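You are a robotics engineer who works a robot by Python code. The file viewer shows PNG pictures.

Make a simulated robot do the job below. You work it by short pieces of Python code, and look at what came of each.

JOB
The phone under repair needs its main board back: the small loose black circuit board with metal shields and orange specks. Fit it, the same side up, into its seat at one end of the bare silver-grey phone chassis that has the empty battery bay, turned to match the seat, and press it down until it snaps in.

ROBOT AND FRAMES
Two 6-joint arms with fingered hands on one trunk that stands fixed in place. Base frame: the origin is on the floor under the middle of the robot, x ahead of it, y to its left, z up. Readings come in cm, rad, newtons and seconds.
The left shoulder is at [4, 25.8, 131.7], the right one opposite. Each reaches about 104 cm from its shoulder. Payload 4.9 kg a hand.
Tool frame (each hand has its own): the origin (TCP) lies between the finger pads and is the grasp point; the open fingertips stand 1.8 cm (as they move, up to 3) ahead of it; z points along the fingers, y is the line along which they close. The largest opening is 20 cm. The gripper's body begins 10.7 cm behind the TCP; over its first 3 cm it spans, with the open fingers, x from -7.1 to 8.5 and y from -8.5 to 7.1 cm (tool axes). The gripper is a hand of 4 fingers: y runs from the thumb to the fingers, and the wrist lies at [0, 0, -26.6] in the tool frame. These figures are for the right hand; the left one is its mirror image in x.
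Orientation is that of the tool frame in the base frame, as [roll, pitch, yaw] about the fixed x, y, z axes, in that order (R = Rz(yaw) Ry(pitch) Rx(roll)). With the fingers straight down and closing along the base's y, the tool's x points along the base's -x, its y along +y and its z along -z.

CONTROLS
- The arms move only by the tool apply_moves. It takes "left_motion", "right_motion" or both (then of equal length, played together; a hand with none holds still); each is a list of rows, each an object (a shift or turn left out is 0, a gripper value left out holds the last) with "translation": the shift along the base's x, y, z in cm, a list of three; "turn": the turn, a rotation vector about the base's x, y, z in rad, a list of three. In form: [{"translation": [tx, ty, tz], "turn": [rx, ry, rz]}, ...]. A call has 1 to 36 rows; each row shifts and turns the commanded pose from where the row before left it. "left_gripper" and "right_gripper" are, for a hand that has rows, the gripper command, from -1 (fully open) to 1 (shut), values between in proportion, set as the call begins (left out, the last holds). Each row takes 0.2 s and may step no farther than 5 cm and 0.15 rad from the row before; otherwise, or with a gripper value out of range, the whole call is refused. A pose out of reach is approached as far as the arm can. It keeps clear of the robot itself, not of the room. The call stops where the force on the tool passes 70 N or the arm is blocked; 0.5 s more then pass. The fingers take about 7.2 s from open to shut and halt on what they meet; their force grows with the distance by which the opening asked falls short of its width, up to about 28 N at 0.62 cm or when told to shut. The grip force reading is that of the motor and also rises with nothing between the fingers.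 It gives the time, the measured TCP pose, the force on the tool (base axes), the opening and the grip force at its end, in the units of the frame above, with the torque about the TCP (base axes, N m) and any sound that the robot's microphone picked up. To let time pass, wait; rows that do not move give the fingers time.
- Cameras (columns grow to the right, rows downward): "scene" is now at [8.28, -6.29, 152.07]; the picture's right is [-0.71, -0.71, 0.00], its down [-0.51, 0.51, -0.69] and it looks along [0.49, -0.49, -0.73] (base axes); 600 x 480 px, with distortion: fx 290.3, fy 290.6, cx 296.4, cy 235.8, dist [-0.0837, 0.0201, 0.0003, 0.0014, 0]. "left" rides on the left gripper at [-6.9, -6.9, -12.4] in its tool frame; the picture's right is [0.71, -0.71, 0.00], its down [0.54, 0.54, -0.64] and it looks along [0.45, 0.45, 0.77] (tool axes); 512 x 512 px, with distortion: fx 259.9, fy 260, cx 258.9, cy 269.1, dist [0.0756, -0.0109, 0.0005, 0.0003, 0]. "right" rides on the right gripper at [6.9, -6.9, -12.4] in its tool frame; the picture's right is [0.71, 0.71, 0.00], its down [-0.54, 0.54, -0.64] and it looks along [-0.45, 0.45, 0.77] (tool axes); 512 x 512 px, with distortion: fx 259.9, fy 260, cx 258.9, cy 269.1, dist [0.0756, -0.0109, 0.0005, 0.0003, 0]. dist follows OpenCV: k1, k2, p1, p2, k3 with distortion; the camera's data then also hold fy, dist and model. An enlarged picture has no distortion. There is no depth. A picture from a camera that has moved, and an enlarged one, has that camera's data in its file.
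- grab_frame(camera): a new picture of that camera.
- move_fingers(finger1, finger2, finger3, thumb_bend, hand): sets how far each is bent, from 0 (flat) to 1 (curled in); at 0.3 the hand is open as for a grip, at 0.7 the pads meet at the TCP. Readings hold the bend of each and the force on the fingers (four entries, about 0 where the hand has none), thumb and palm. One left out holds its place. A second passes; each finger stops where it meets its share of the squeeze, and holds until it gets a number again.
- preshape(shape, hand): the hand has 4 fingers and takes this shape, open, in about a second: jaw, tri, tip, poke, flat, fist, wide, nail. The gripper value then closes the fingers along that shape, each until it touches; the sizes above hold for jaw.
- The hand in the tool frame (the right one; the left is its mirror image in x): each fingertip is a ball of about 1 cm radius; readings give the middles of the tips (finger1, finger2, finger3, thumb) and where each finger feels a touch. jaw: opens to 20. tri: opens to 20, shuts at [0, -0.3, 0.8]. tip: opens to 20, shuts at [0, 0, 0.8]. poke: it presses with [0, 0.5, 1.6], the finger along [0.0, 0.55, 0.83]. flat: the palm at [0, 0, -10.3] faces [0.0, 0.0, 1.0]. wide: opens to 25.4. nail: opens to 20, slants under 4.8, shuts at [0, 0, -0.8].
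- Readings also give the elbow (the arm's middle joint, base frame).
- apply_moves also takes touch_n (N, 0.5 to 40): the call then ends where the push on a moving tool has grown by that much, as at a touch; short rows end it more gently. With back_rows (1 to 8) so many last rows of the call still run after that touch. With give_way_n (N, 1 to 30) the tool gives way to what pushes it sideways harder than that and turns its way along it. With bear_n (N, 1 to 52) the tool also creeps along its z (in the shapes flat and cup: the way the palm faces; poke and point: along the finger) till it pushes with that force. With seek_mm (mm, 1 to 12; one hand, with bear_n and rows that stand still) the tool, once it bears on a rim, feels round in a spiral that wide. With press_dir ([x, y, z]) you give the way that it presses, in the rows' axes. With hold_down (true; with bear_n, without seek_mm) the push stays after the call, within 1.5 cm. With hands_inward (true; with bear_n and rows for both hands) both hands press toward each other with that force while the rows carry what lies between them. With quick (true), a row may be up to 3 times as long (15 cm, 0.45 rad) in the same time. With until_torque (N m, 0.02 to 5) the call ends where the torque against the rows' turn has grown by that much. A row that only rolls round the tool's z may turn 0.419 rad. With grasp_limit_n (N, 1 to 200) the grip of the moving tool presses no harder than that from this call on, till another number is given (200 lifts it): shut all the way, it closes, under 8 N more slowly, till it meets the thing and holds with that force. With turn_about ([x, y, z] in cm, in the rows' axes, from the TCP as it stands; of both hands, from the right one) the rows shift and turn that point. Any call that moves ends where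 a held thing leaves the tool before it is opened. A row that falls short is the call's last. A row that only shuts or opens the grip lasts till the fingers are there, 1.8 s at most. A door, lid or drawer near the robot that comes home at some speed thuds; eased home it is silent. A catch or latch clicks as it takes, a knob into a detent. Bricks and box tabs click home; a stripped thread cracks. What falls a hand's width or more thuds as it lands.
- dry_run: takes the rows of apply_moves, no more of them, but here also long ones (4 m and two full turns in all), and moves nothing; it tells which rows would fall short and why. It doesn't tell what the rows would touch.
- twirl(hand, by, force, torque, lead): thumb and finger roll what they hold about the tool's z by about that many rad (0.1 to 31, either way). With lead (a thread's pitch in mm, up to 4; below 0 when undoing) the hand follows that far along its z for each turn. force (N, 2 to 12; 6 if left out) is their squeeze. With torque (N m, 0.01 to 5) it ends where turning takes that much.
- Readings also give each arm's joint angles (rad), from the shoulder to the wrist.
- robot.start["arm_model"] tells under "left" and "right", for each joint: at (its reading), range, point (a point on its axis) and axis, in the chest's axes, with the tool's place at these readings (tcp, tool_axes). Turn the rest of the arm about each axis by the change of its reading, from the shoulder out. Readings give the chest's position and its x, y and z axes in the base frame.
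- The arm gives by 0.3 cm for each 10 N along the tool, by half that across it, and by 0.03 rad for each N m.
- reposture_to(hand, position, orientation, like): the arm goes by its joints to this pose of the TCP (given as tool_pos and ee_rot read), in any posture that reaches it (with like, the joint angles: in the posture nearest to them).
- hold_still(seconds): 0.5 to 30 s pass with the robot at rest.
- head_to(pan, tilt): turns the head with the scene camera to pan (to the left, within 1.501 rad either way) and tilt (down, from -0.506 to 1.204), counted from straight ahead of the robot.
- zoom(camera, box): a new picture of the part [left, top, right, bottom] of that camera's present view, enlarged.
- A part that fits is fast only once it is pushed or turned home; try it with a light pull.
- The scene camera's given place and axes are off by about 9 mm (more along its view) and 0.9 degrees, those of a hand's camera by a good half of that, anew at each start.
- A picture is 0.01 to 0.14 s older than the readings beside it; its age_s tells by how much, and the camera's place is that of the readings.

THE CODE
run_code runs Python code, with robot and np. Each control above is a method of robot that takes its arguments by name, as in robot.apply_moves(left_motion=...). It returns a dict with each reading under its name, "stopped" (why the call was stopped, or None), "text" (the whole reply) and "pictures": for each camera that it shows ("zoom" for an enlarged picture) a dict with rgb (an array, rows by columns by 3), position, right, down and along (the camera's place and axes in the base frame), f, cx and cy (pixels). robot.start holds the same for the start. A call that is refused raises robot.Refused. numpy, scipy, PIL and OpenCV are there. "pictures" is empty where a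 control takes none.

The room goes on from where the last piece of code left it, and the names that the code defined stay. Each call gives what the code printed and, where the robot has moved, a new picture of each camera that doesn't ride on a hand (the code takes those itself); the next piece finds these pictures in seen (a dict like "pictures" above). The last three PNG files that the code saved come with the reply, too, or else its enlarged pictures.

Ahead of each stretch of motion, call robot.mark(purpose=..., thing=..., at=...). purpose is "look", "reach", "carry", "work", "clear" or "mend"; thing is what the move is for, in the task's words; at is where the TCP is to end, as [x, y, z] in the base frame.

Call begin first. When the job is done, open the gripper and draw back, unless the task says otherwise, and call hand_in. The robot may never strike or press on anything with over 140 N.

Request:
begin()

```text
The code runs in /workdir/runs/start0.
time_s: 0.0
left_tool_pos: [44.45, 40.54, 112.25]
left_ee_rot: [-3.141, 0.0, -3.141]
left_force: [-0.2, -0.3, 0.5]
left_wrist_torque: [-0.02, 0.04, -0.02]
left_opening: 19.97
left_finger_force: 0.1
left_shape: jaw
left_bend: [0.3, 0.3, 0.3, 0.3]
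left_finger forces: [0.0, 0.1, 0.1, 0.1, 0.0, 0.1]
left_fingertips: [[-10.98, 0.0, 0.72], [0.02, 11.02, 0.82], [11.06, 0.07, 0.76], [-0.03, -11.0, 0.79]]
left_joint angles: [-0.14, 2.285, 0.0, 2.115, -1.36, 1.293, -1.477]
left_elbow: [10.77, 54.03, 155.52]
right_tool_pos: [44.58, -50.78, 112.36]
right_ee_rot: [3.141, 0.0, 2.622]
right_force: [-1.5, 0.2, -0.2]
right_wrist_torque: [0.0, -0.04, 0.03]
right_opening: 19.98
right_finger_force: 0.2
right_shape: jaw
right_bend: [0.3, 0.3, 0.3, 0.3]
right_finger forces: [0.0, 0.1, 0.0, 0.1, 0.0, 0.0]
right_fingertips: [[10.86, 0.03, 0.8], [-0.02, 10.88, 0.79], [-10.9, 0.0, 0.8], [0.01, -10.96, 0.79]]
right_joint angles: [0.147, 1.616, 0.0, 1.967, -2.178, 2.084, 1.78]
right_elbow: [6.99, -63.4, 133.67]
chest position: [-0.01, -0.06, 131.61]
chest axes: [[1.0, 0.0, 0.0], [0.0, 1.0, 0.0], [0.0, 0.0, 1.0]]
head pan, tilt: [-0.785, 0.812]
at 0 s; pictures: scene
```

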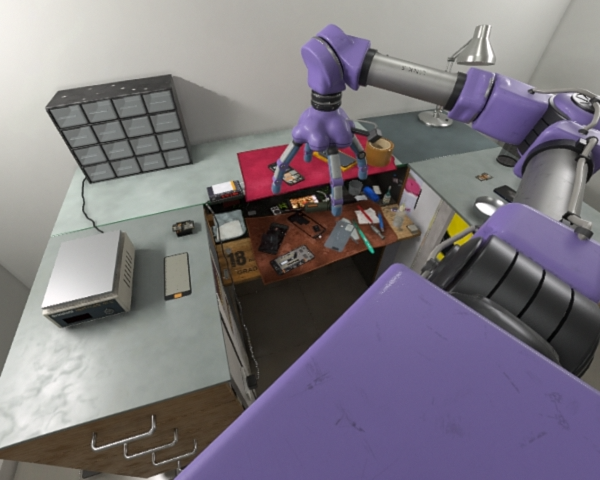

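```python
print(robot.start.keys())
print(robot.start['arm_model'])
p=robot.start['pictures']['scene']
print({k:v for k,v in p.items() if k!='rgb'})
from PIL import Image
def sv(p,name,scale=1):
    im=Image.fromarray(p['rgb'] if isinstance(p,dict) else p)
    if scale!=1: im=im.resize((int(im.width*scale),int(im.height*scale)),Image.LANCZOS)
    im.save(name)
z1=robot.zoom(camera='scene',box=[230,130,430,290]); 
print(z1['text'])
print({k:v for k,v in z1['pictures']['zoom'].items() if k!='rgb'}, z1['pictures']['zoom']['rgb'].shape)
sv(z1['pictures']['zoom'],'z1.png')
r=robot.grab_frame(camera='right'); sv(r['pictures']['right'],'r.png',2)
print({k:v for k,v in r['pictures']['right'].items() if k!='rgb'})
```

```text
dict_keys(['stopped', 'text', 'time_s', 'left_tool_pos', 'left_ee_rot', 'left_force', 'left_wrist_torque', 'left_opening', 'left_finger_force', 'left_shape', 'left_bend', 'left_finger forces', 'left_fingertips', 'left_joint angles', 'left_elbow', 'right_tool_pos', 'right_ee_rot', 'right_force', 'right_wrist_torque', 'right_opening', 'right_finger_force', 'right_shape', 'right_bend', 'right_finger forces', 'right_fingertips', 'right_joint angles', 'right_elbow', 'chest position', 'chest axes', 'head pan, tilt', 'pictures', 'arm_model'])
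{'left': {'at': [-0.13998, 2.28411, 0.0, 2.11551, -1.35996, 1.29381, -1.47637], 'range': [[-1.15192, 2.96706], [-0.40143, 2.56563], [0.0, 0.0], [0.03491, 2.51327], [-2.86234, 2.86234], [-2.86234, 2.86234], [-3.00197, 3.00197]], 'point': [[4.0, 18.16, 0.0], [4.0, 25.81, 0.0], [5.02, 34.27, 7.25], [10.65, 54.03, 23.72], [22.77, 51.16, 19.51], [44.4, 40.56, 7.2], [44.4, 40.56, 1.7]], 'axis': [[0.0, -1.0, 0.0], [0.9902, 0.0, -0.1396], [0.0, 0.0, 0.0], [-0.1055, 0.6544, -0.7488], [-0.7996, 0.3918, 0.4551], [0.0815, 0.8621, 0.5001], [0.0, 0.0001, 1.0]], 'slides': [False, False, False, False, False, False, False], 'tcp': [44.4, 40.56, -19.37], 'tool_axes': [[-1.0, -0.0001, 0.0], [-0.0001, 1.0, -0.0001], [0.0, -0.0001, -1.0]]}, 'right': {'at': [0.14748, 1.61687, 0.0, 1.96716, -2.17887, 2.08445, 1.78093], 'range': [[-1.15192, 2.96706], [-0.40143, 2.56563], [0.0, 0.0], [0.03491, 2.51327], [-2.86234, 2.86234], [-2.86234, 2.86234], [-3.00197, 3.00197]], 'point': [[4.0, -18.17, 0.0], [4.0, -25.81, 0.0], [3.92, -37.0, 0.51], [6.99, -63.09, 2.18], [19.87, -61.2, 4.01], [44.62, -50.77, 7.2], [44.62, -50.77, 1.7]], 'axis': [[0.0, -1.0, 0.0], [-0.9892, 0.0, -0.1469], [0.0, 0.0, 0.0], [-0.1467, 0.0461, 0.9881], [0.9151, 0.3856, 0.1179], [0.2634, 0.825, -0.5001], [-0.0005, 0.0003, -1.0]], 'slides': [False, False, False, False, False, False, False], 'tcp': [44.61, -50.76, -19.37], 'tool_axes': [[-0.8681, 0.4964, 0.0006], [0.4965, 0.8681, 0.0], [-0.0005, 0.0003, -1.0]]}}
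{'position': array([  8.28,  -6.29, 152.07]), 'right': array([-0.7071, -0.7071,  0.    ]), 'down': array([-0.5128,  0.5128, -0.6885]), 'along': array([ 0.4868, -0.4869, -0.7252]), 'f': 290.3, 'cx': 296.4, 'cy': 235.8, 'fy': 290.6, 'dist': array([-0.0837,  0.0201,  0.0003,  0.0014,  0.    ]), 'model': 'radial', 'age_s': 0.098}
2.92 times; it has an f, cx and cy of its own
{'position': array([  8.28,  -6.29, 152.07]), 'right': array([-0.7071, -0.7071,  0.    ]), 'down': array([-0.5128,  0.5128, -0.6885]), 'along': array([ 0.4868, -0.4869, -0.7252]), 'f': 849.0, 'cx': 198.1, 'cy': 317.5, 'age_s': 0.098} (479, 600, 3)
{'position': array([ 35.09, -53.1 , 124.77]), 'right': array([-2.622e-01,  9.651e-01,  7.000e-04]), 'down': array([0.7396, 0.2005, 0.6424]), 'along': array([ 0.6197,  0.1689, -0.7664]), 'f': 259.9, 'cx': 258.9, 'cy': 269.1, 'fy': 260.0, 'dist': array([ 0.0756, -0.0109,  0.0005,  0.0003,  0.    ]), 'model': 'radial', 'age_s': 0.066}
at 0 s; pictures: z1.png, r.png
```

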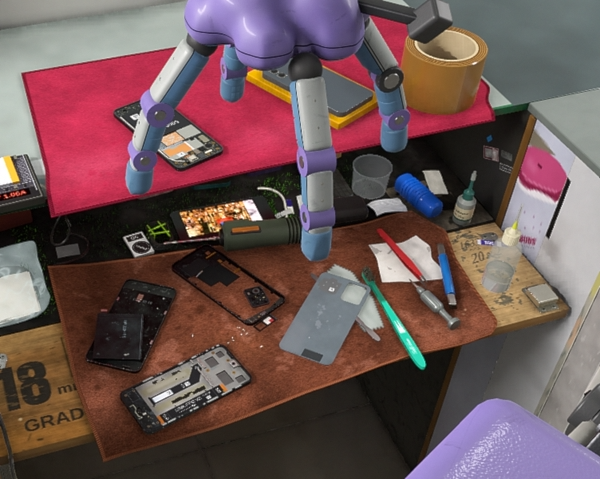

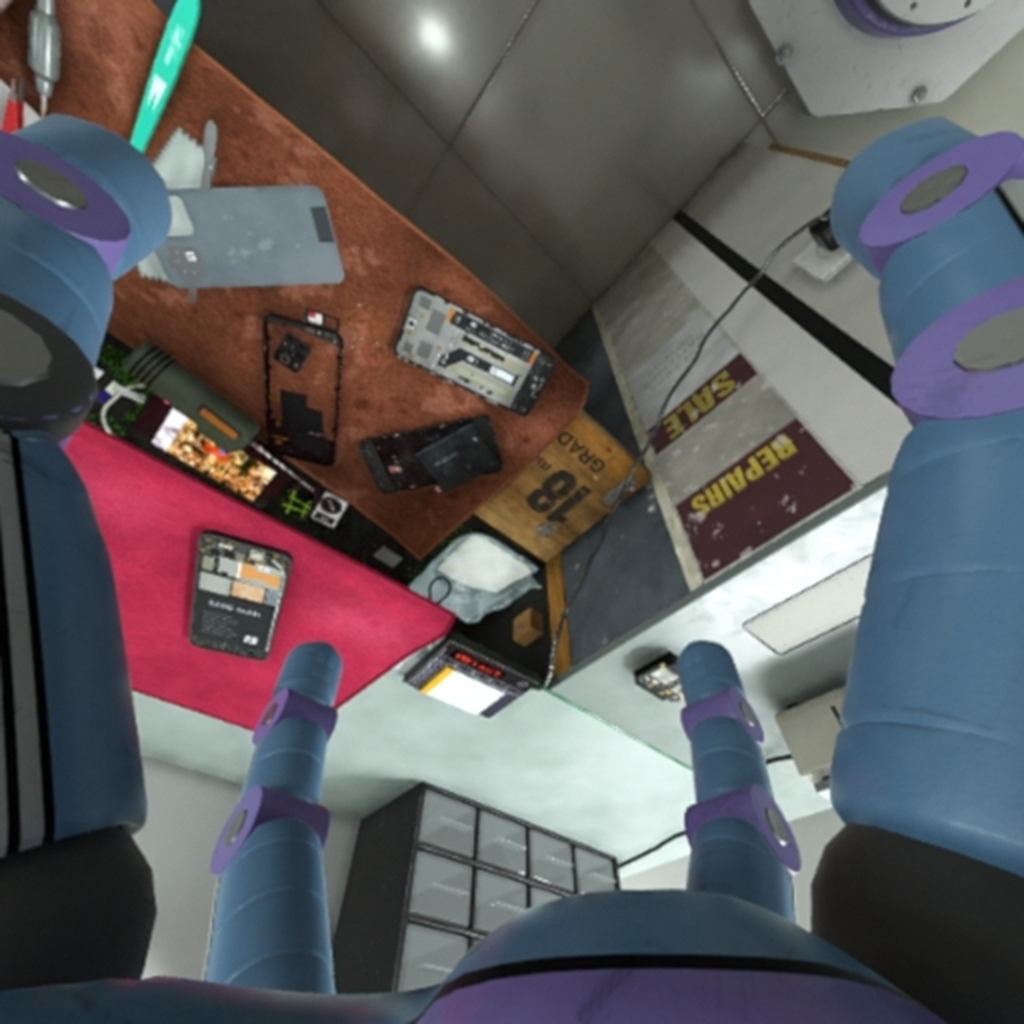

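```python
def zm(cam,box,name=None,scale=1):
    z=robot.zoom(camera=cam,box=box)['pictures']['zoom']
    if name: sv(z,name,scale)
    return z
zsb=zm('scene',[158,208,208,248],'a.png',1.5)
zsc=zm('scene',[262,235,322,283],'b.png',1.5)
zrc=zm('right',[188,126,288,226],'c.png',2)
```

```text
at 0 s; pictures: a.png, b.png, c.png
```

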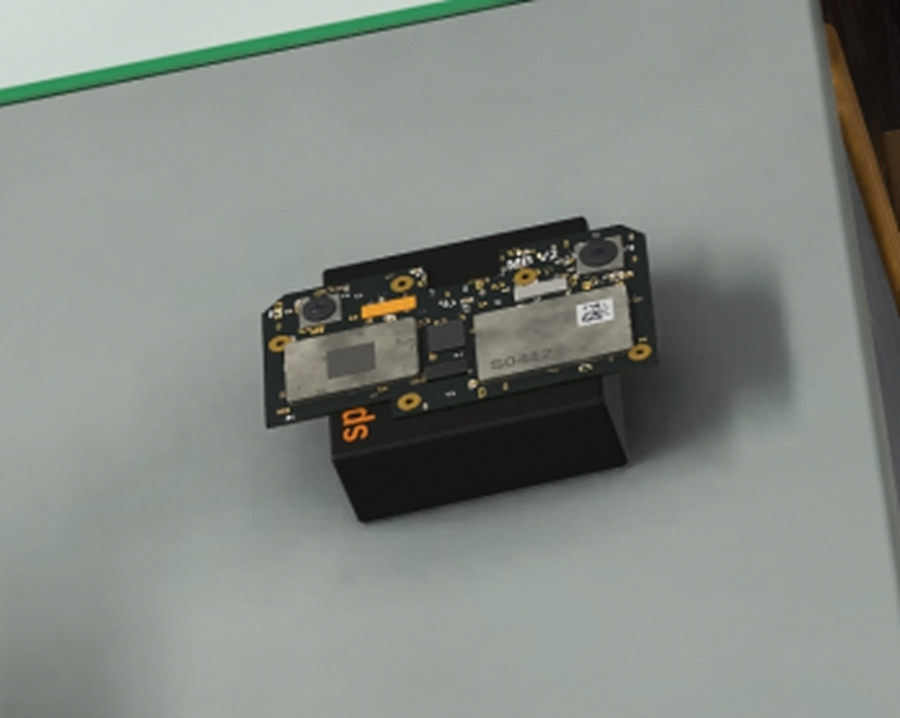

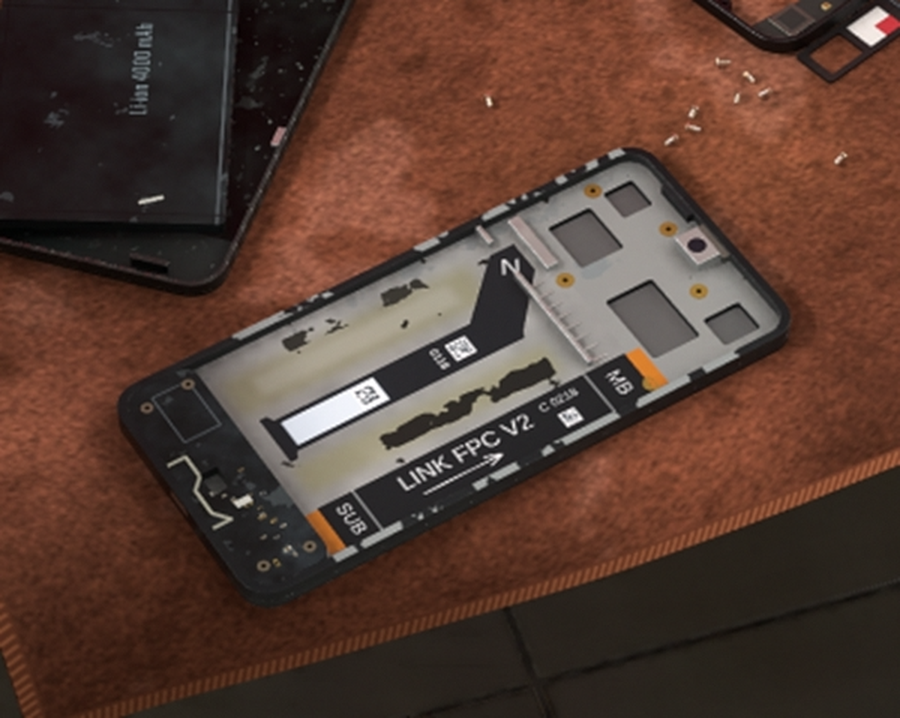

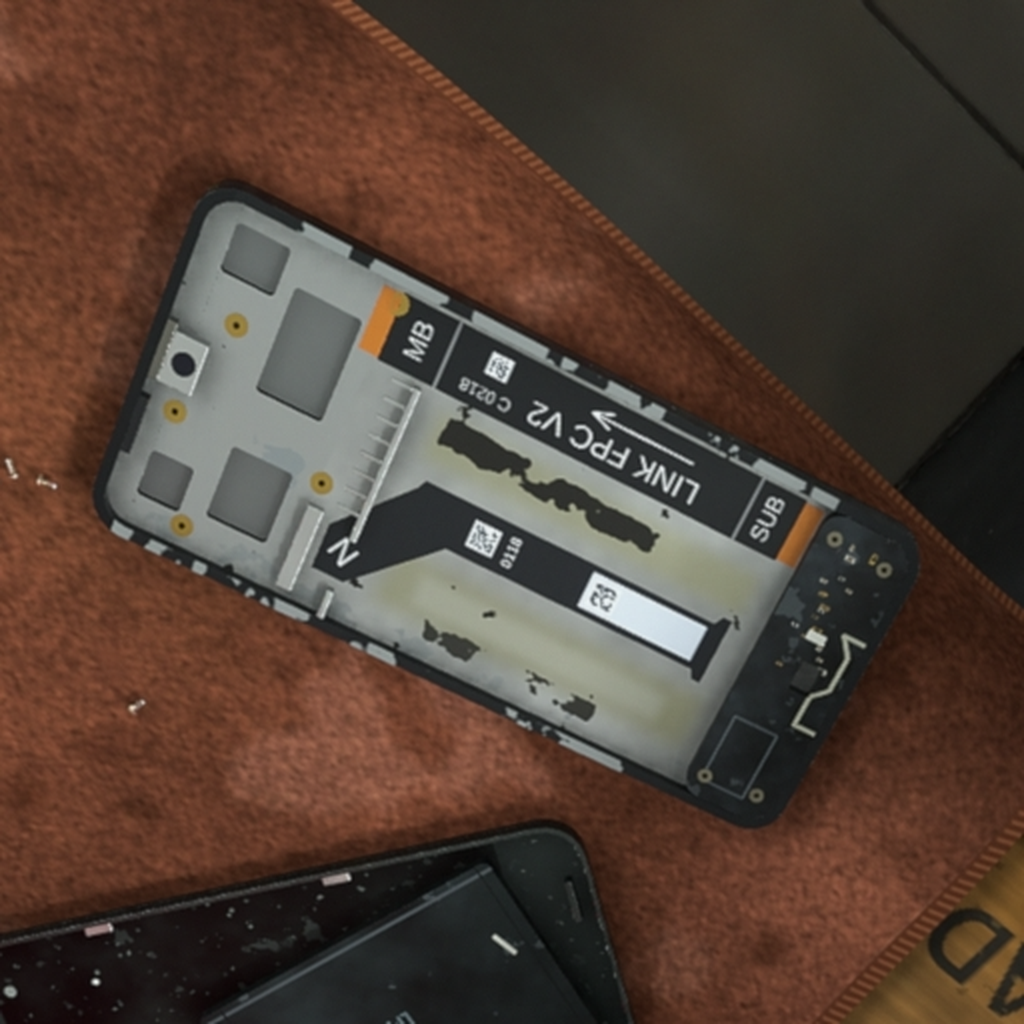

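```python
zrb=zm('right',[305,310,360,365],'a.png',2)
l=robot.grab_frame(camera='left')['pictures']['left']; sv(l,'b.png',2)
zs2=zm('scene',[130,160,330,320],'c.png',1.7)
for z in (zsb,zsc,zrc,zrb): print({k:v for k,v in z.items() if k!='rgb'}, z['rgb'].shape)
```

```text
{'position': array([  8.28,  -6.29, 152.07]), 'right': array([-0.7071, -0.7071,  0.    ]), 'down': array([-0.5128,  0.5128, -0.6885]), 'along': array([ 0.4868, -0.4869, -0.7252]), 'f': 3335.4, 'cx': 1625.1, 'cy': 330.8, 'age_s': 0.098} (479, 600, 3)
{'position': array([  8.28,  -6.29, 152.07]), 'right': array([-0.7071, -0.7071,  0.    ]), 'down': array([-0.5128,  0.5128, -0.6885]), 'along': array([ 0.4868, -0.4869, -0.7252]), 'f': 2885.1, 'cx': 344.2, 'cy': 8.0, 'age_s': 0.098} (479, 600, 3)
{'position': array([ 35.09, -53.1 , 124.77]), 'right': array([-2.622e-01,  9.651e-01,  7.000e-04]), 'down': array([0.7396, 0.2005, 0.6424]), 'along': array([ 0.6197,  0.1689, -0.7664]), 'f': 1338.7, 'cx': 362.4, 'cy': 727.0, 'age_s': 0.066} (512, 512, 3)
{'position': array([ 35.09, -53.1 , 124.77]), 'right': array([-2.622e-01,  9.651e-01,  7.000e-04]), 'down': array([0.7396, 0.2005, 0.6424]), 'along': array([ 0.6197,  0.1689, -0.7664]), 'f': 2448.7, 'cx': -428.7, 'cy': -379.8, 'age_s': 0.066} (512, 512, 3)
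at 0 s; pictures: a.png, b.png, c.png
```

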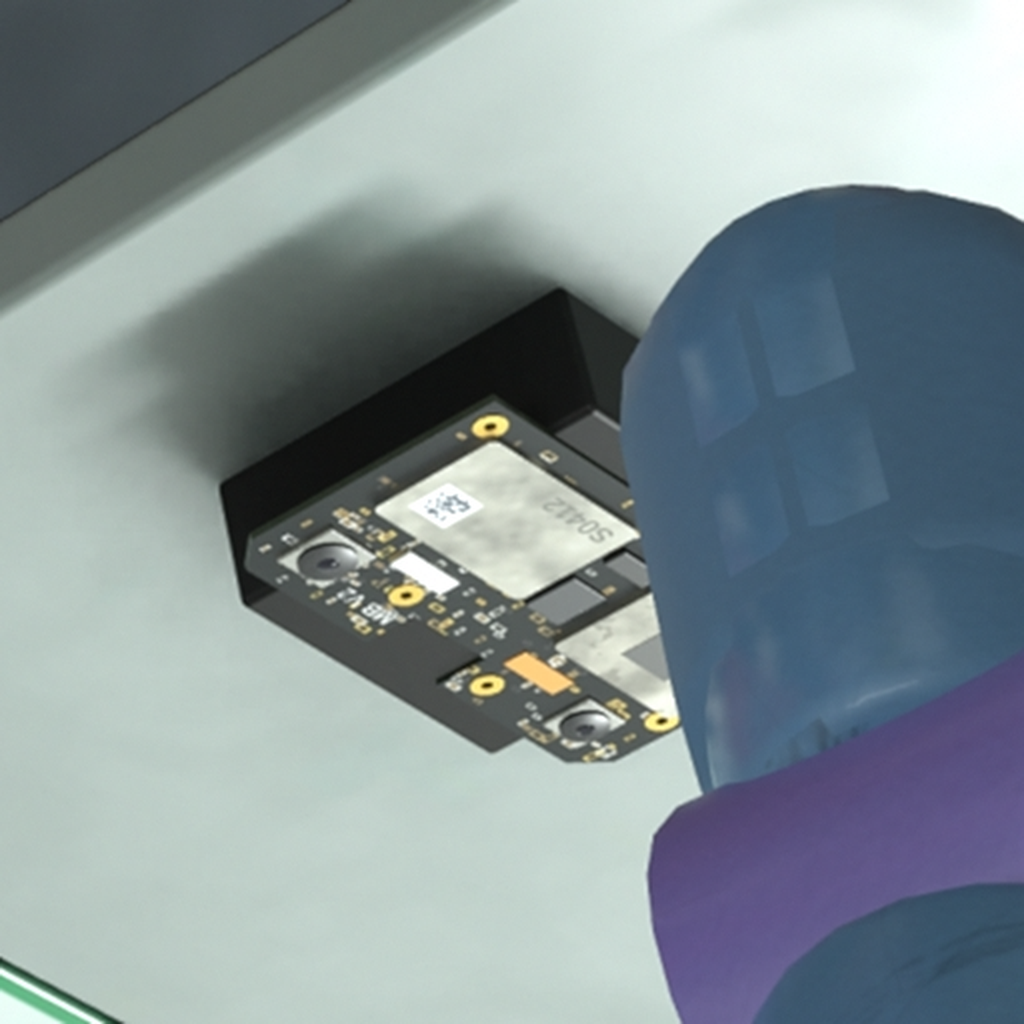

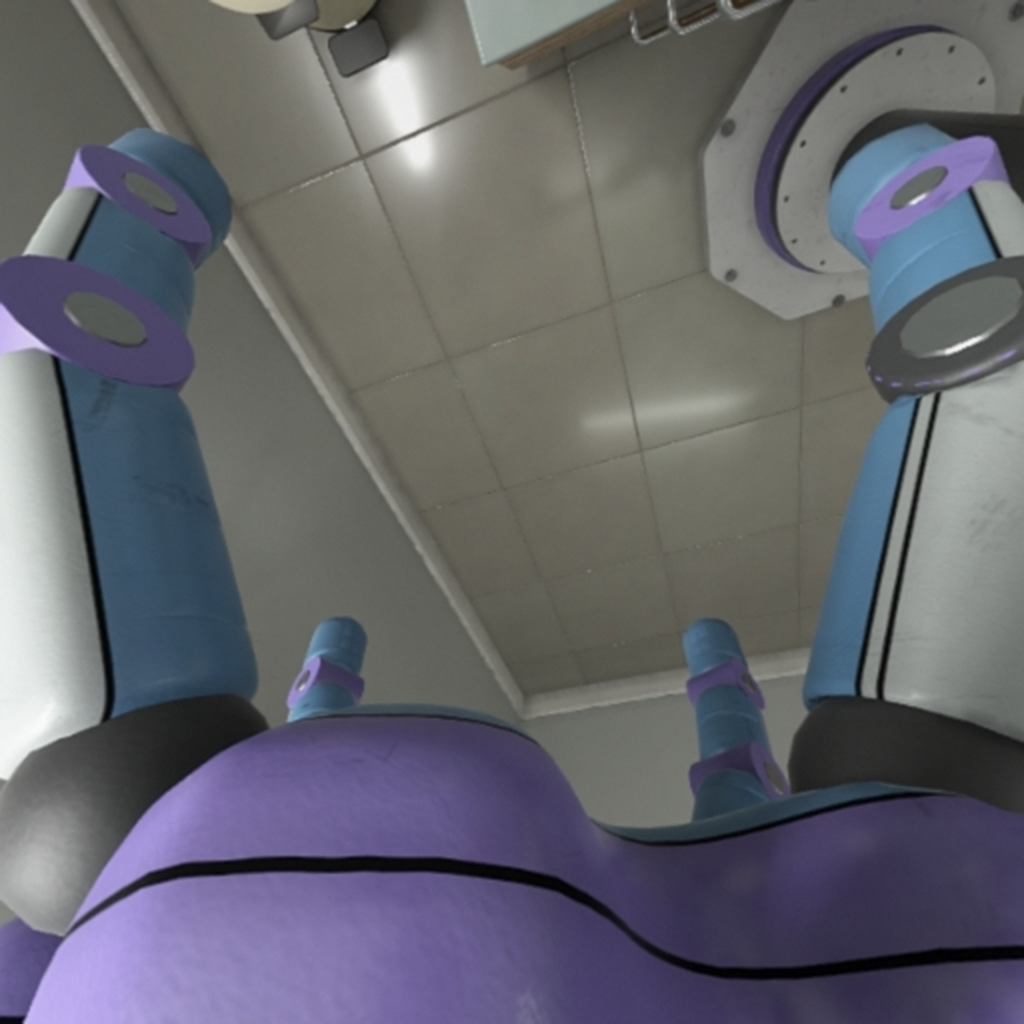

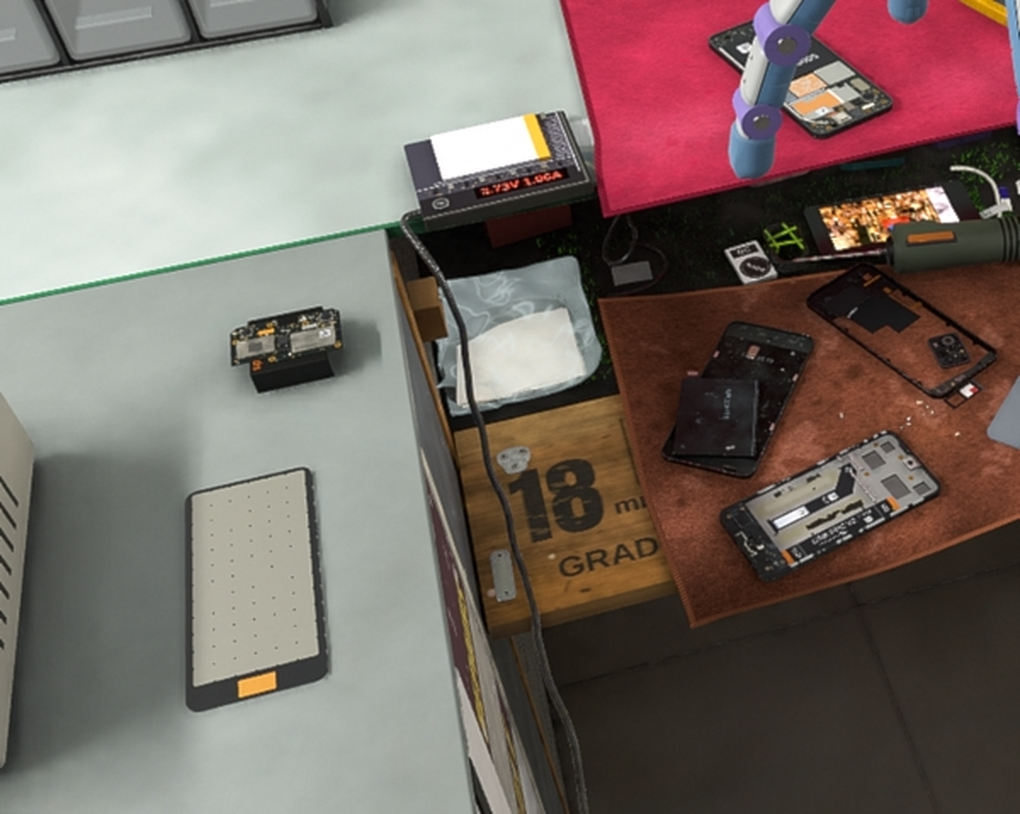

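```python
import cv2
from scipy.spatial.transform import Rotation as Rot
np.set_printoptions(precision=3,suppress=True)
def ray(p,uv,s=1):
    u=(uv[0]+0.5)/s-0.5; v=(uv[1]+0.5)/s-0.5
    if 'dist' in p:
        K=np.array([[p['f'],0,p['cx']],[0,p['fy'],p['cy']],[0,0,1]])
        x,y=cv2.undistortPoints(np.array([[[u,v]]],float),K,p['dist'])[0,0]
    else: x=(u-p['cx'])/p['f']; y=(v-p['cy'])/p['f']
    d=p['along']+x*p['right']+y*p['down']
    return np.array(p['position'],float),d/np.linalg.norm(d)
def tri(rays):
    A=np.zeros((3,3));b=np.zeros(3)
    for o,d in rays:
        M=np.eye(3)-np.outer(d,d);A+=M;b+=M@o
    X=np.linalg.solve(A,b)
    return X,[round(float(np.linalg.norm(np.cross(X-o,d))),2) for o,d in rays]
def onz(p,uv,z,s=1):
    o,d=ray(p,uv,s); return o+d*(z-o[2])/d[2]
def proj(p,X,s=1):
    d=np.array(X)-p['position']; z=d@p['along']; x=d@p['right']/z; y=d@p['down']/z
    if 'dist' in p:
        k1,k2,p1,p2,k3=p['dist']; r2=x*x+y*y; k=1+k1*r2+k2*r2*r2
        x,y=x*k+2*p1*x*y+p2*(r2+2*x*x), y*k+p1*(r2+2*y*y)+2*p2*x*y
    return (np.array([p['cx']+p['f']*x,p['cy']+p.get('fy',p['f'])*y])+0.5)*s-0.5
bs=dict(A=(525,276),B=(402,284),C=(279,344),D=(408,401),E=(639,352))
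br=dict(A=(406,595),B=(487,685),C=(661,721),E=(490,427))
cs=dict(A=(699,291),B=(668,229),C=(593,190),D=(565,280),E=(648,383))
cr=dict(A=(236,325),B=(175,411),C=(181,525),D=(321,483),E=(398,303))
for k in br: print('board',k,*tri([ray(zsb,bs[k],1.5),ray(zrb,br[k],2)]))
for k in cr: print('seat',k,*tri([ray(zsc,cs[k],1.5),ray(zrc,cr[k],2)]))
print('box bottom corner',tri([ray(zsb,(627,463),1.5),ray(zrb,(562,289),2)]))
print('box top corner',tri([ray(zsb,(585,217),1.5),ray(zrb,(243,603),2)]))
print('box top corner',tri([ray(zsb,(324,269),1.5),ray(zrb,(493,753),2)]))
```

```text
board A [ 76.284 -27.095  92.113] [0.48, 0.48]
board B [ 77.605 -25.486  92.134] [0.49, 0.49]
board C [ 77.745 -23.242  92.139] [0.49, 0.49]
board E [ 73.26  -27.493  92.08 ] [0.47, 0.47]
seat A [ 53.815 -58.034  69.703] [0.15, 0.15]
seat B [ 55.798 -58.982  69.664] [0.17, 0.17]
seat C [ 58.031 -58.544  69.733] [0.2, 0.2]
seat D [ 56.389 -55.881  69.815] [0.19, 0.19]
seat E [ 52.583 -54.993  69.808] [0.09, 0.09]
box bottom corner (array([ 72.78 , -26.476,  90.409]), [0.45, 0.45])
box top corner (array([ 77.077, -28.686,  91.955]), [0.5, 0.5])
box top corner (array([ 78.982, -24.745,  92.049]), [0.48, 0.48])
at 0 s; pictures: none, as the robot has not moved
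```

```python
def ortho(p,c,z,half,res=0.01,ang=0.0,name=None,grid=1.0):
    # image right = direction ang, up = ang+90deg
    n=int(2*half/res); g=(np.arange(n)+0.5)*res-half
    U,V=np.meshgrid(g,-g)
    e1=np.array([np.cos(ang),np.sin(ang),0]);e2=np.array([-np.sin(ang),np.cos(ang),0])
    X=np.array([c[0],c[1],z])+U[...,None]*e1+V[...,None]*e2
    d=X-p['position']; zz=d@p['along']; x=d@p['right']/zz; y=d@p['down']/zz
    if 'dist' in p:
        k1,k2,p1,p2,k3=p['dist']; r2=x*x+y*y; k=1+k1*r2+k2*r2*r2
        x,y=x*k+2*p1*x*y+p2*(r2+2*x*x), y*k+p1*(r2+2*y*y)+2*p2*x*y
    im=cv2.remap(p['rgb'],(p['cx']+p['f']*x).astype(np.float32),(p['cy']+p.get('fy',p['f'])*y).astype(np.float32),cv2.INTER_CUBIC)
    im=np.ascontiguousarray(im)
    if grid:
        ov=im.copy()
        for k in np.arange(-np.floor(half/grid)*grid,half+1e-6,grid):
            i=int((k+half)/res)
            cv2.line(ov,(i,0),(i,n),(0,255,255),1);cv2.line(ov,(0,i),(n,i),(0,255,255),1)
        im=cv2.addWeighted(ov,0.3,im,0.7,0)
    if name: sv(im,name)
    return im
Bw={k:onz(zsb,v,92.1,1.5) for k,v in bs.items()}
Cw={k:onz(zrc,v,69.75,2) for k,v in cr.items()}
def fit2(P,Q,scale=False):
    ks=[k for k in P if k in Q]
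    a=np.array([P[k][0]+1j*P[k][1] for k in ks]);b=np.array([Q[k][0]+1j*Q[k][1] for k in ks])
    m=np.vdot(a-a.mean(),b-b.mean())/np.vdot(a-a.mean(),a-a.mean())
    s=abs(m)
    if not scale: m/=s
    t=b.mean()-m*a.mean()
    return np.angle(m),np.array([t.real,t.imag]),s,np.abs(m*a+t-b)
print(Bw);print(Cw);print(fit2(Bw,Cw,True))
c1=onz(zsb,(267,427),92.1,1.5);c2=onz(zsb,(263,311),92.1,1.5);c3=onz(zsb,(657,364),92.1,1.5);c4=onz(zsb,(645,234),92.1,1.5)
print(c1,c2,c3,c4)
t1=onz(zsb,(280,298),92.1,1.5);t2=onz(zsb,(622,225),92.1,1.5)
angB=np.arctan2(*(t2-t1)[1::-1]);print(angB)
cb=(c1+c2+c3+c4)/4
ortho(zsb,cb,92.1,5,ang=angB,name='a.png')
a,t,s,_=fit2(Bw,Cw)
cc=np.r_[Rot.from_euler('z',a).apply(cb)[:2]+t,69.75];angC=angB+a
print(cb,cc,angC)
ortho(zrc,cc,69.75,5,ang=angC,name='b.png');
```

```text
{'A': array([ 75.576, -26.929,  92.1  ]), 'B': array([ 76.897, -25.328,  92.1  ]), 'C': array([ 77.049, -23.1  ,  92.1  ]), 'D': array([ 74.264, -23.959,  92.1  ]), 'E': array([ 72.546, -27.331,  92.1  ])}
{'A': array([ 53.948, -57.982,  69.75 ]), 'B': array([ 55.939, -58.922,  69.75 ]), 'C': array([ 58.233, -58.488,  69.75 ]), 'D': array([ 56.607, -55.829,  69.75 ]), 'E': array([ 52.695, -54.963,  69.75 ])}
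(np.float64(-1.3166639312860613), array([61.422, 26.861]), np.float64(1.0616117380085122), array([0.024, 0.02 , 0.022, 0.021, 0.014]))
[ 75.381 -21.977  92.1  ] [ 77.979 -23.306  92.1  ] [ 72.076 -27.393  92.1  ] [ 75.039 -28.953  92.1  ]
-2.0316962513178822
[ 75.119 -25.407  92.1  ] [ 55.372 -57.113  69.75 ] -3.3483601826039435
at 0 s; pictures: a.png, b.png
```

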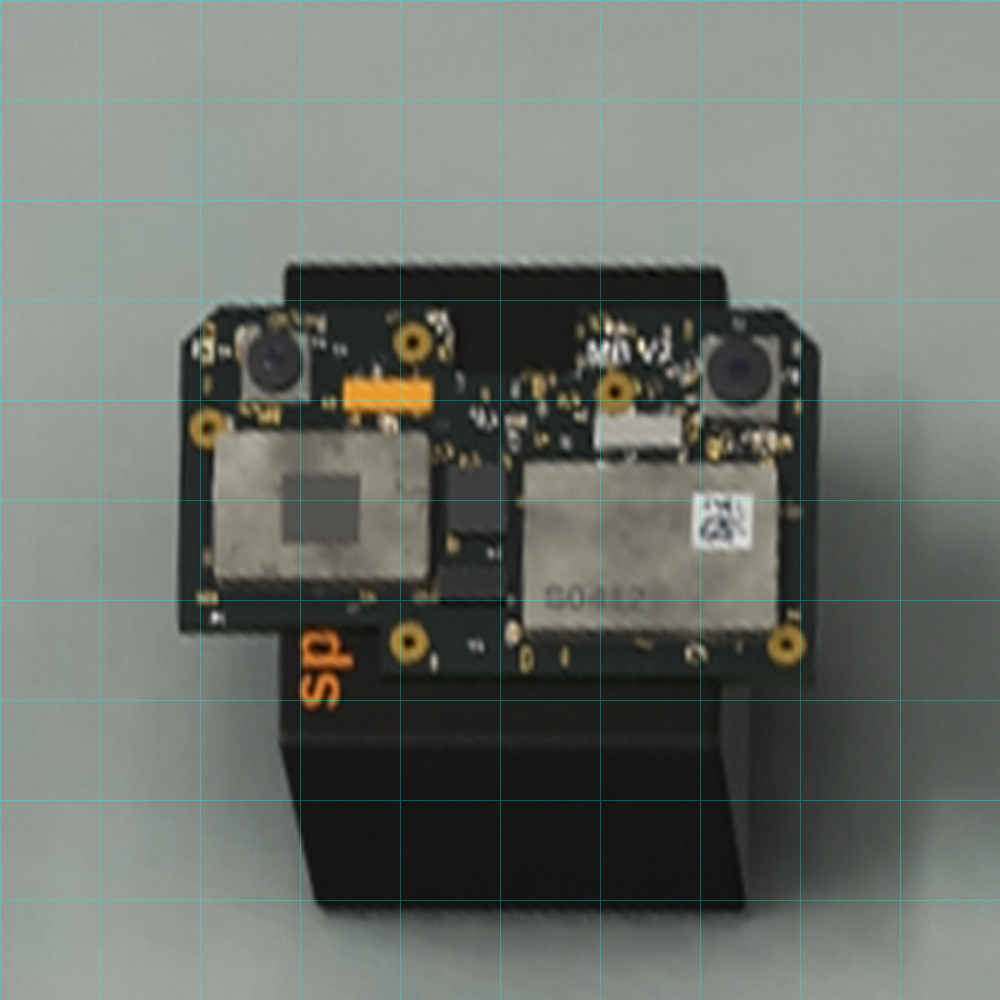

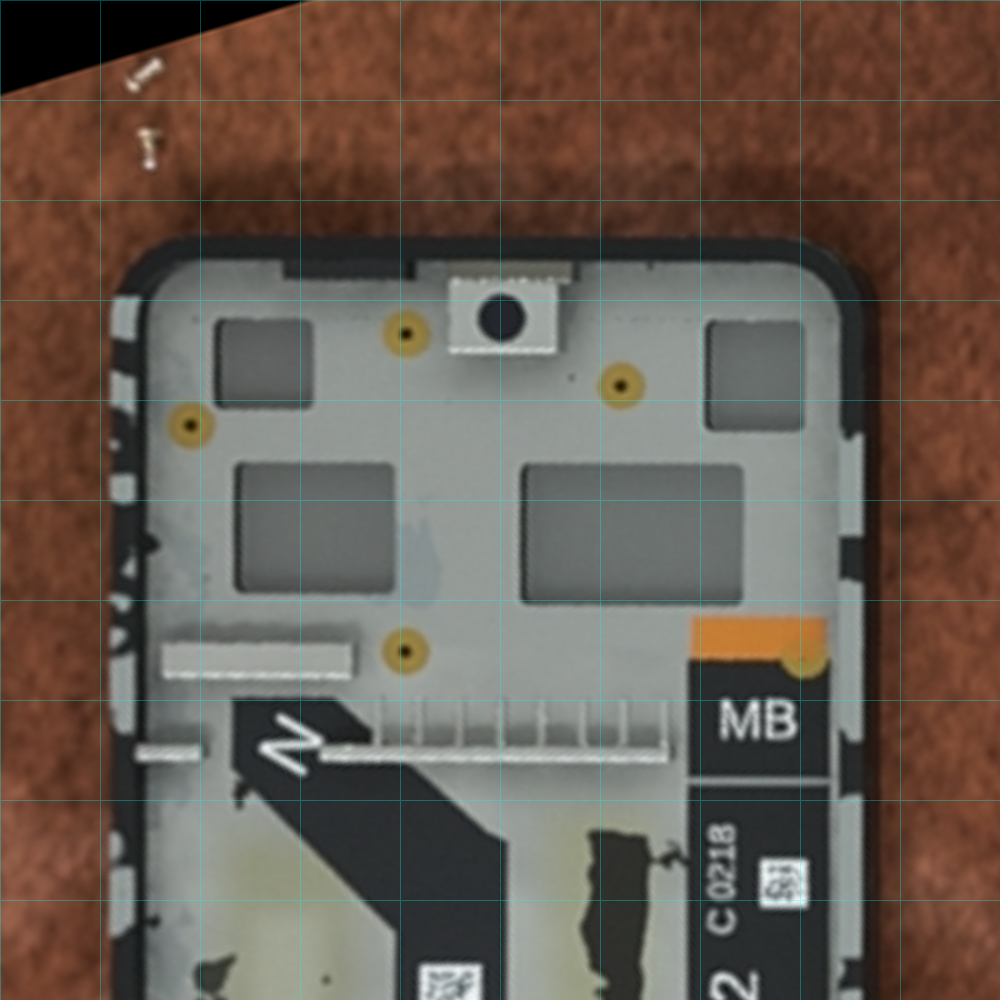

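```python
zf=zm('scene',[260,130,380,226],'a.png',1.7)
zf2=zm('scene',[312,180,362,220],'b.png',1.5)
zsc2=zm('scene',[290,242,320,266],'c.png',1.7)
```

```text
at 0 s; pictures: a.png, b.png, c.png
```

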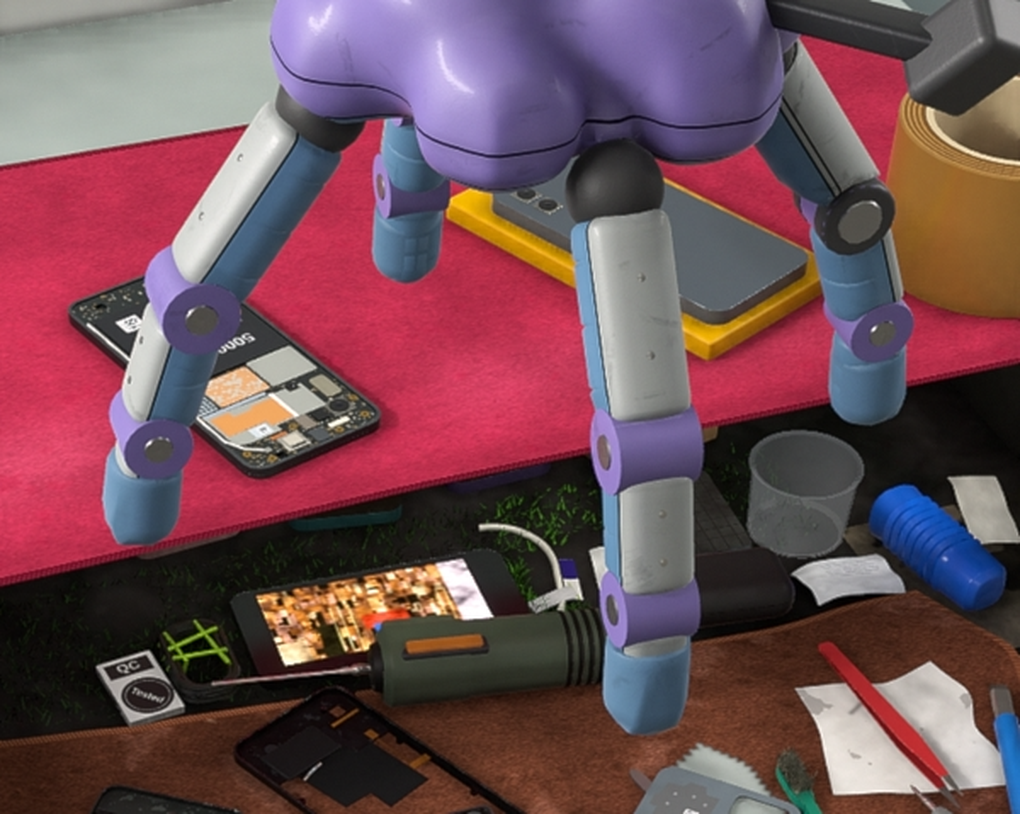

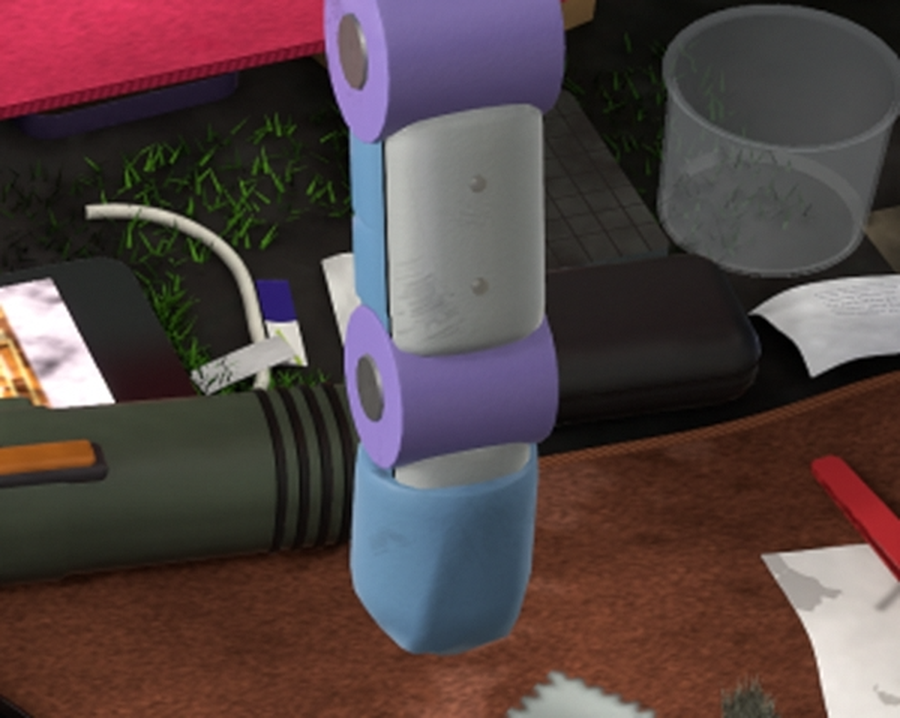

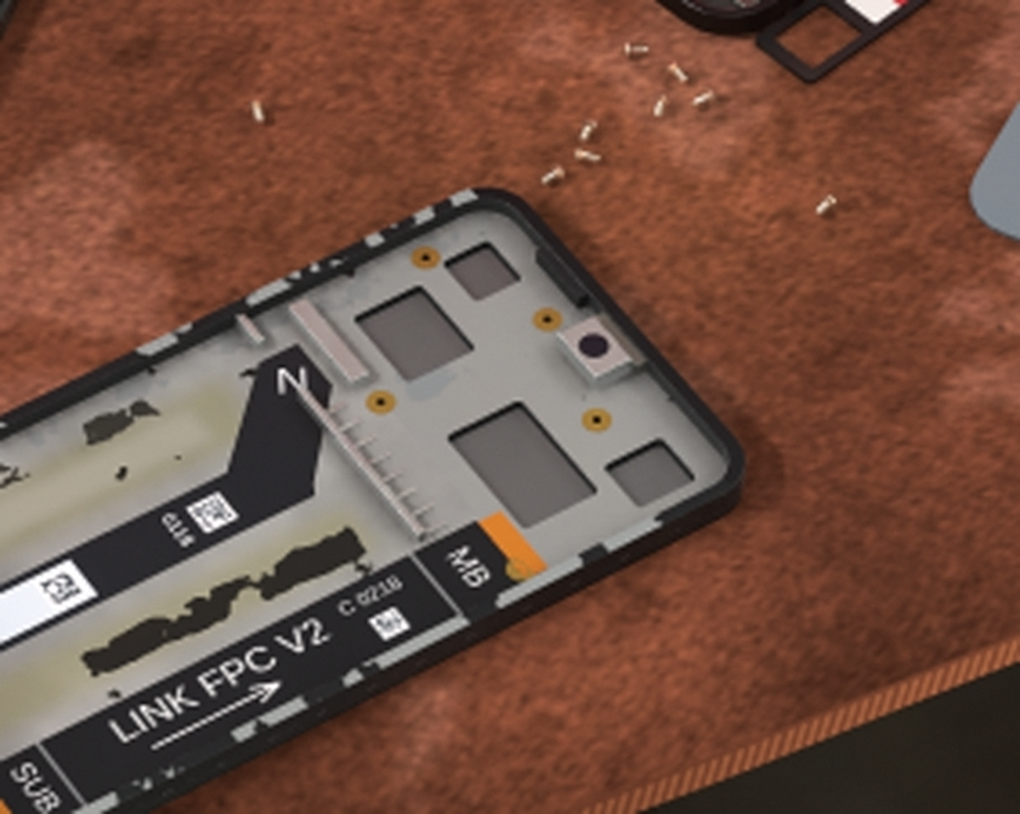

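```python
Z1=z1['pictures']['zoom']
S0=robot.start['pictures']['scene']; R0=r['pictures']['right']
print('red mat corner',tri([ray(Z1,(51,217)),ray(R0,(456,618),2)]))
for n,uv in dict(red_l=(51,217),red_r=(493,118),rcounter=(530,104)).items(): print(n,onz(Z1,uv,90.5))
for n,uv in dict(counter_edge_far=(388,230),counter_edge_near=(472,810),psu1=(422,222),psu2=(596,190),screen1=(310,468),screen2=(186,495)).items(): print(n,onz(zs2,uv,90.3,1.7))
for n,uv in dict(station_far=(135,250),station_near=(131,309),drawers1=(90,183),drawers2=(192,165)).items(): print(n,onz(S0,uv,90.3))
print('station top',[onz(S0,(120,231),z) for z in (96,98,100)])
for n,uv in dict(iron_tip=(158,246),iron_mid=(225,238),iron_end=(300,232),brush=(420,365),phone2=(120,335),frame=(230,285),cover=(325,320),mat_c1=(108,460),mat_c2=(495,330)).items(): print(n,onz(Z1,uv,71))
o1=ortho(S0,(60,-45),90.5,45,res=0.1,ang=-np.pi/2,grid=10,name='a.png')
o2=ortho(R0,(55,-55),71,30,res=0.06,ang=-np.pi/2,grid=5,name='b.png')
zt=zm('right',[125,310,185,370],'c.png',1.5)
```

```text
red mat corner (array([ 75.281, -48.568,  88.651]), [0.69, 0.69])
red_l [ 72.367 -46.95   90.5  ]
red_r [ 47.805 -99.507  90.5  ]
rcounter [  46.124 -105.804   90.5  ]
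counter_edge_far [ 81.648 -36.071  90.3  ]
counter_edge_near [ 42.973 -16.036  90.3  ]
psu1 [ 80.751 -38.133  90.3  ]
psu2 [ 75.211 -48.476  90.3  ]
screen1 [ 66.854 -21.578  90.3  ]
screen2 [ 69.981 -15.675  90.3  ]
station_far [ 78.649 -10.911  90.3  ]
station_near [60.888 -1.95  90.3  ]
drawers1 [123.818 -12.285  90.3  ]
drawers2 [105.489 -45.851  90.3  ]
station top [array([ 82.142, -10.344,  96.   ]), array([ 79.508, -10.2  ,  98.   ]), array([ 76.873, -10.055, 100.   ])]
iron_tip [ 76.734 -66.64   71.   ]
iron_mid [ 71.152 -74.672  71.   ]
iron_end [ 64.345 -83.349  71.   ]
brush [ 37.291 -74.548  71.   ]
phone2 [ 67.628 -51.385  71.   ]
frame [ 63.947 -68.133  71.   ]
cover [ 50.597 -72.183  71.   ]
mat_c1 [ 54.156 -37.704  71.   ]
mat_c2 [ 33.855 -86.4    71.   ]
at 0 s; pictures: a.png, b.png, c.png
```

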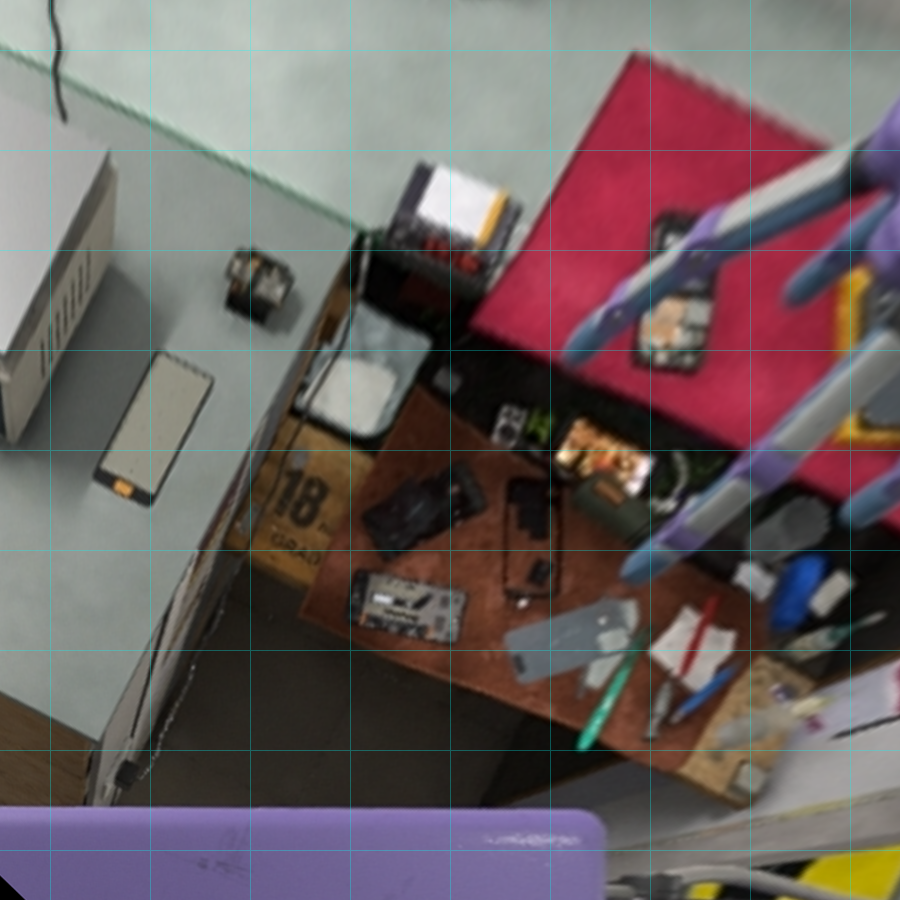

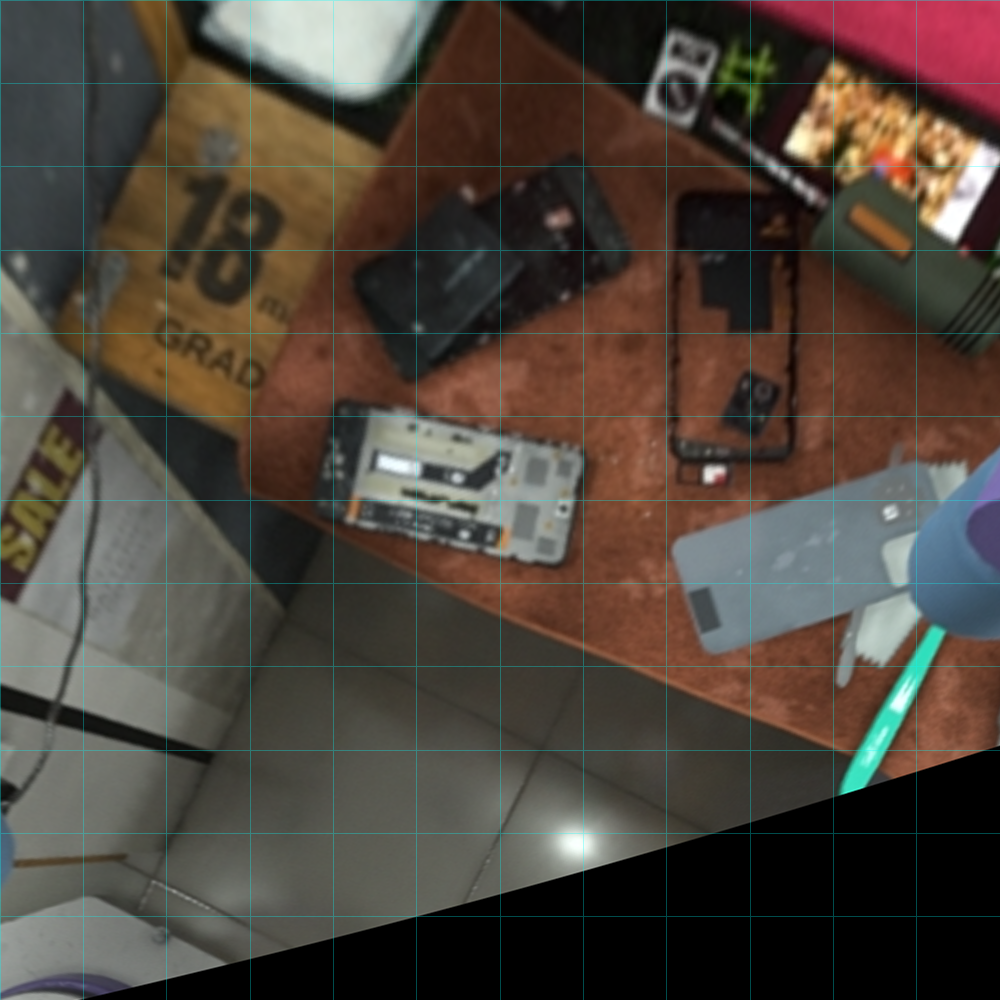

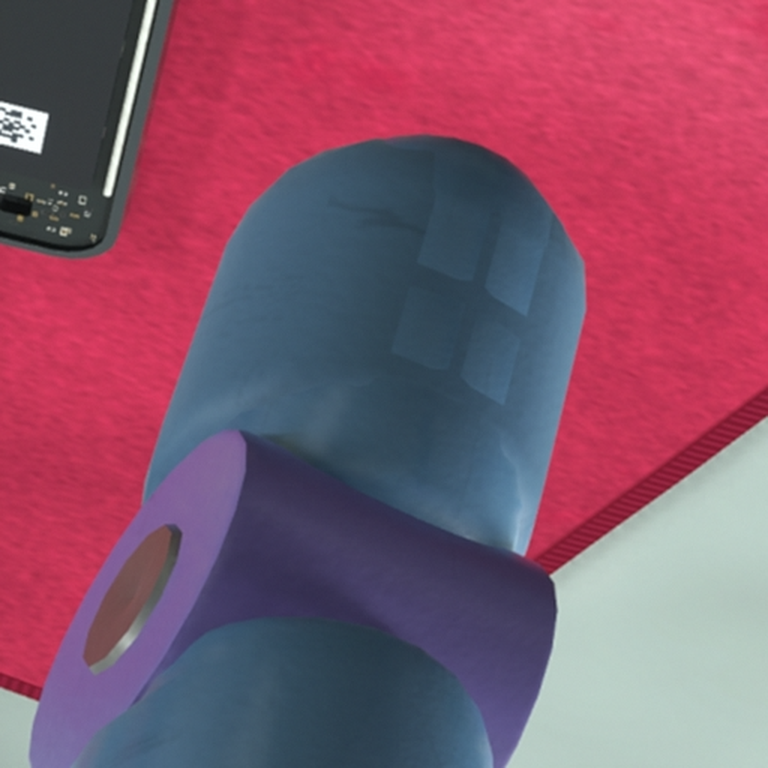

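```python
za=zm('scene',[264,174,294,198],'a.png',1.5)
zb=zm('scene',[347,160,377,184],'b.png',1.5)
zc=zm('right',[400,45,512,157],'c.png',1.5)
```

```text
at 0 s; pictures: a.png, b.png, c.png
```

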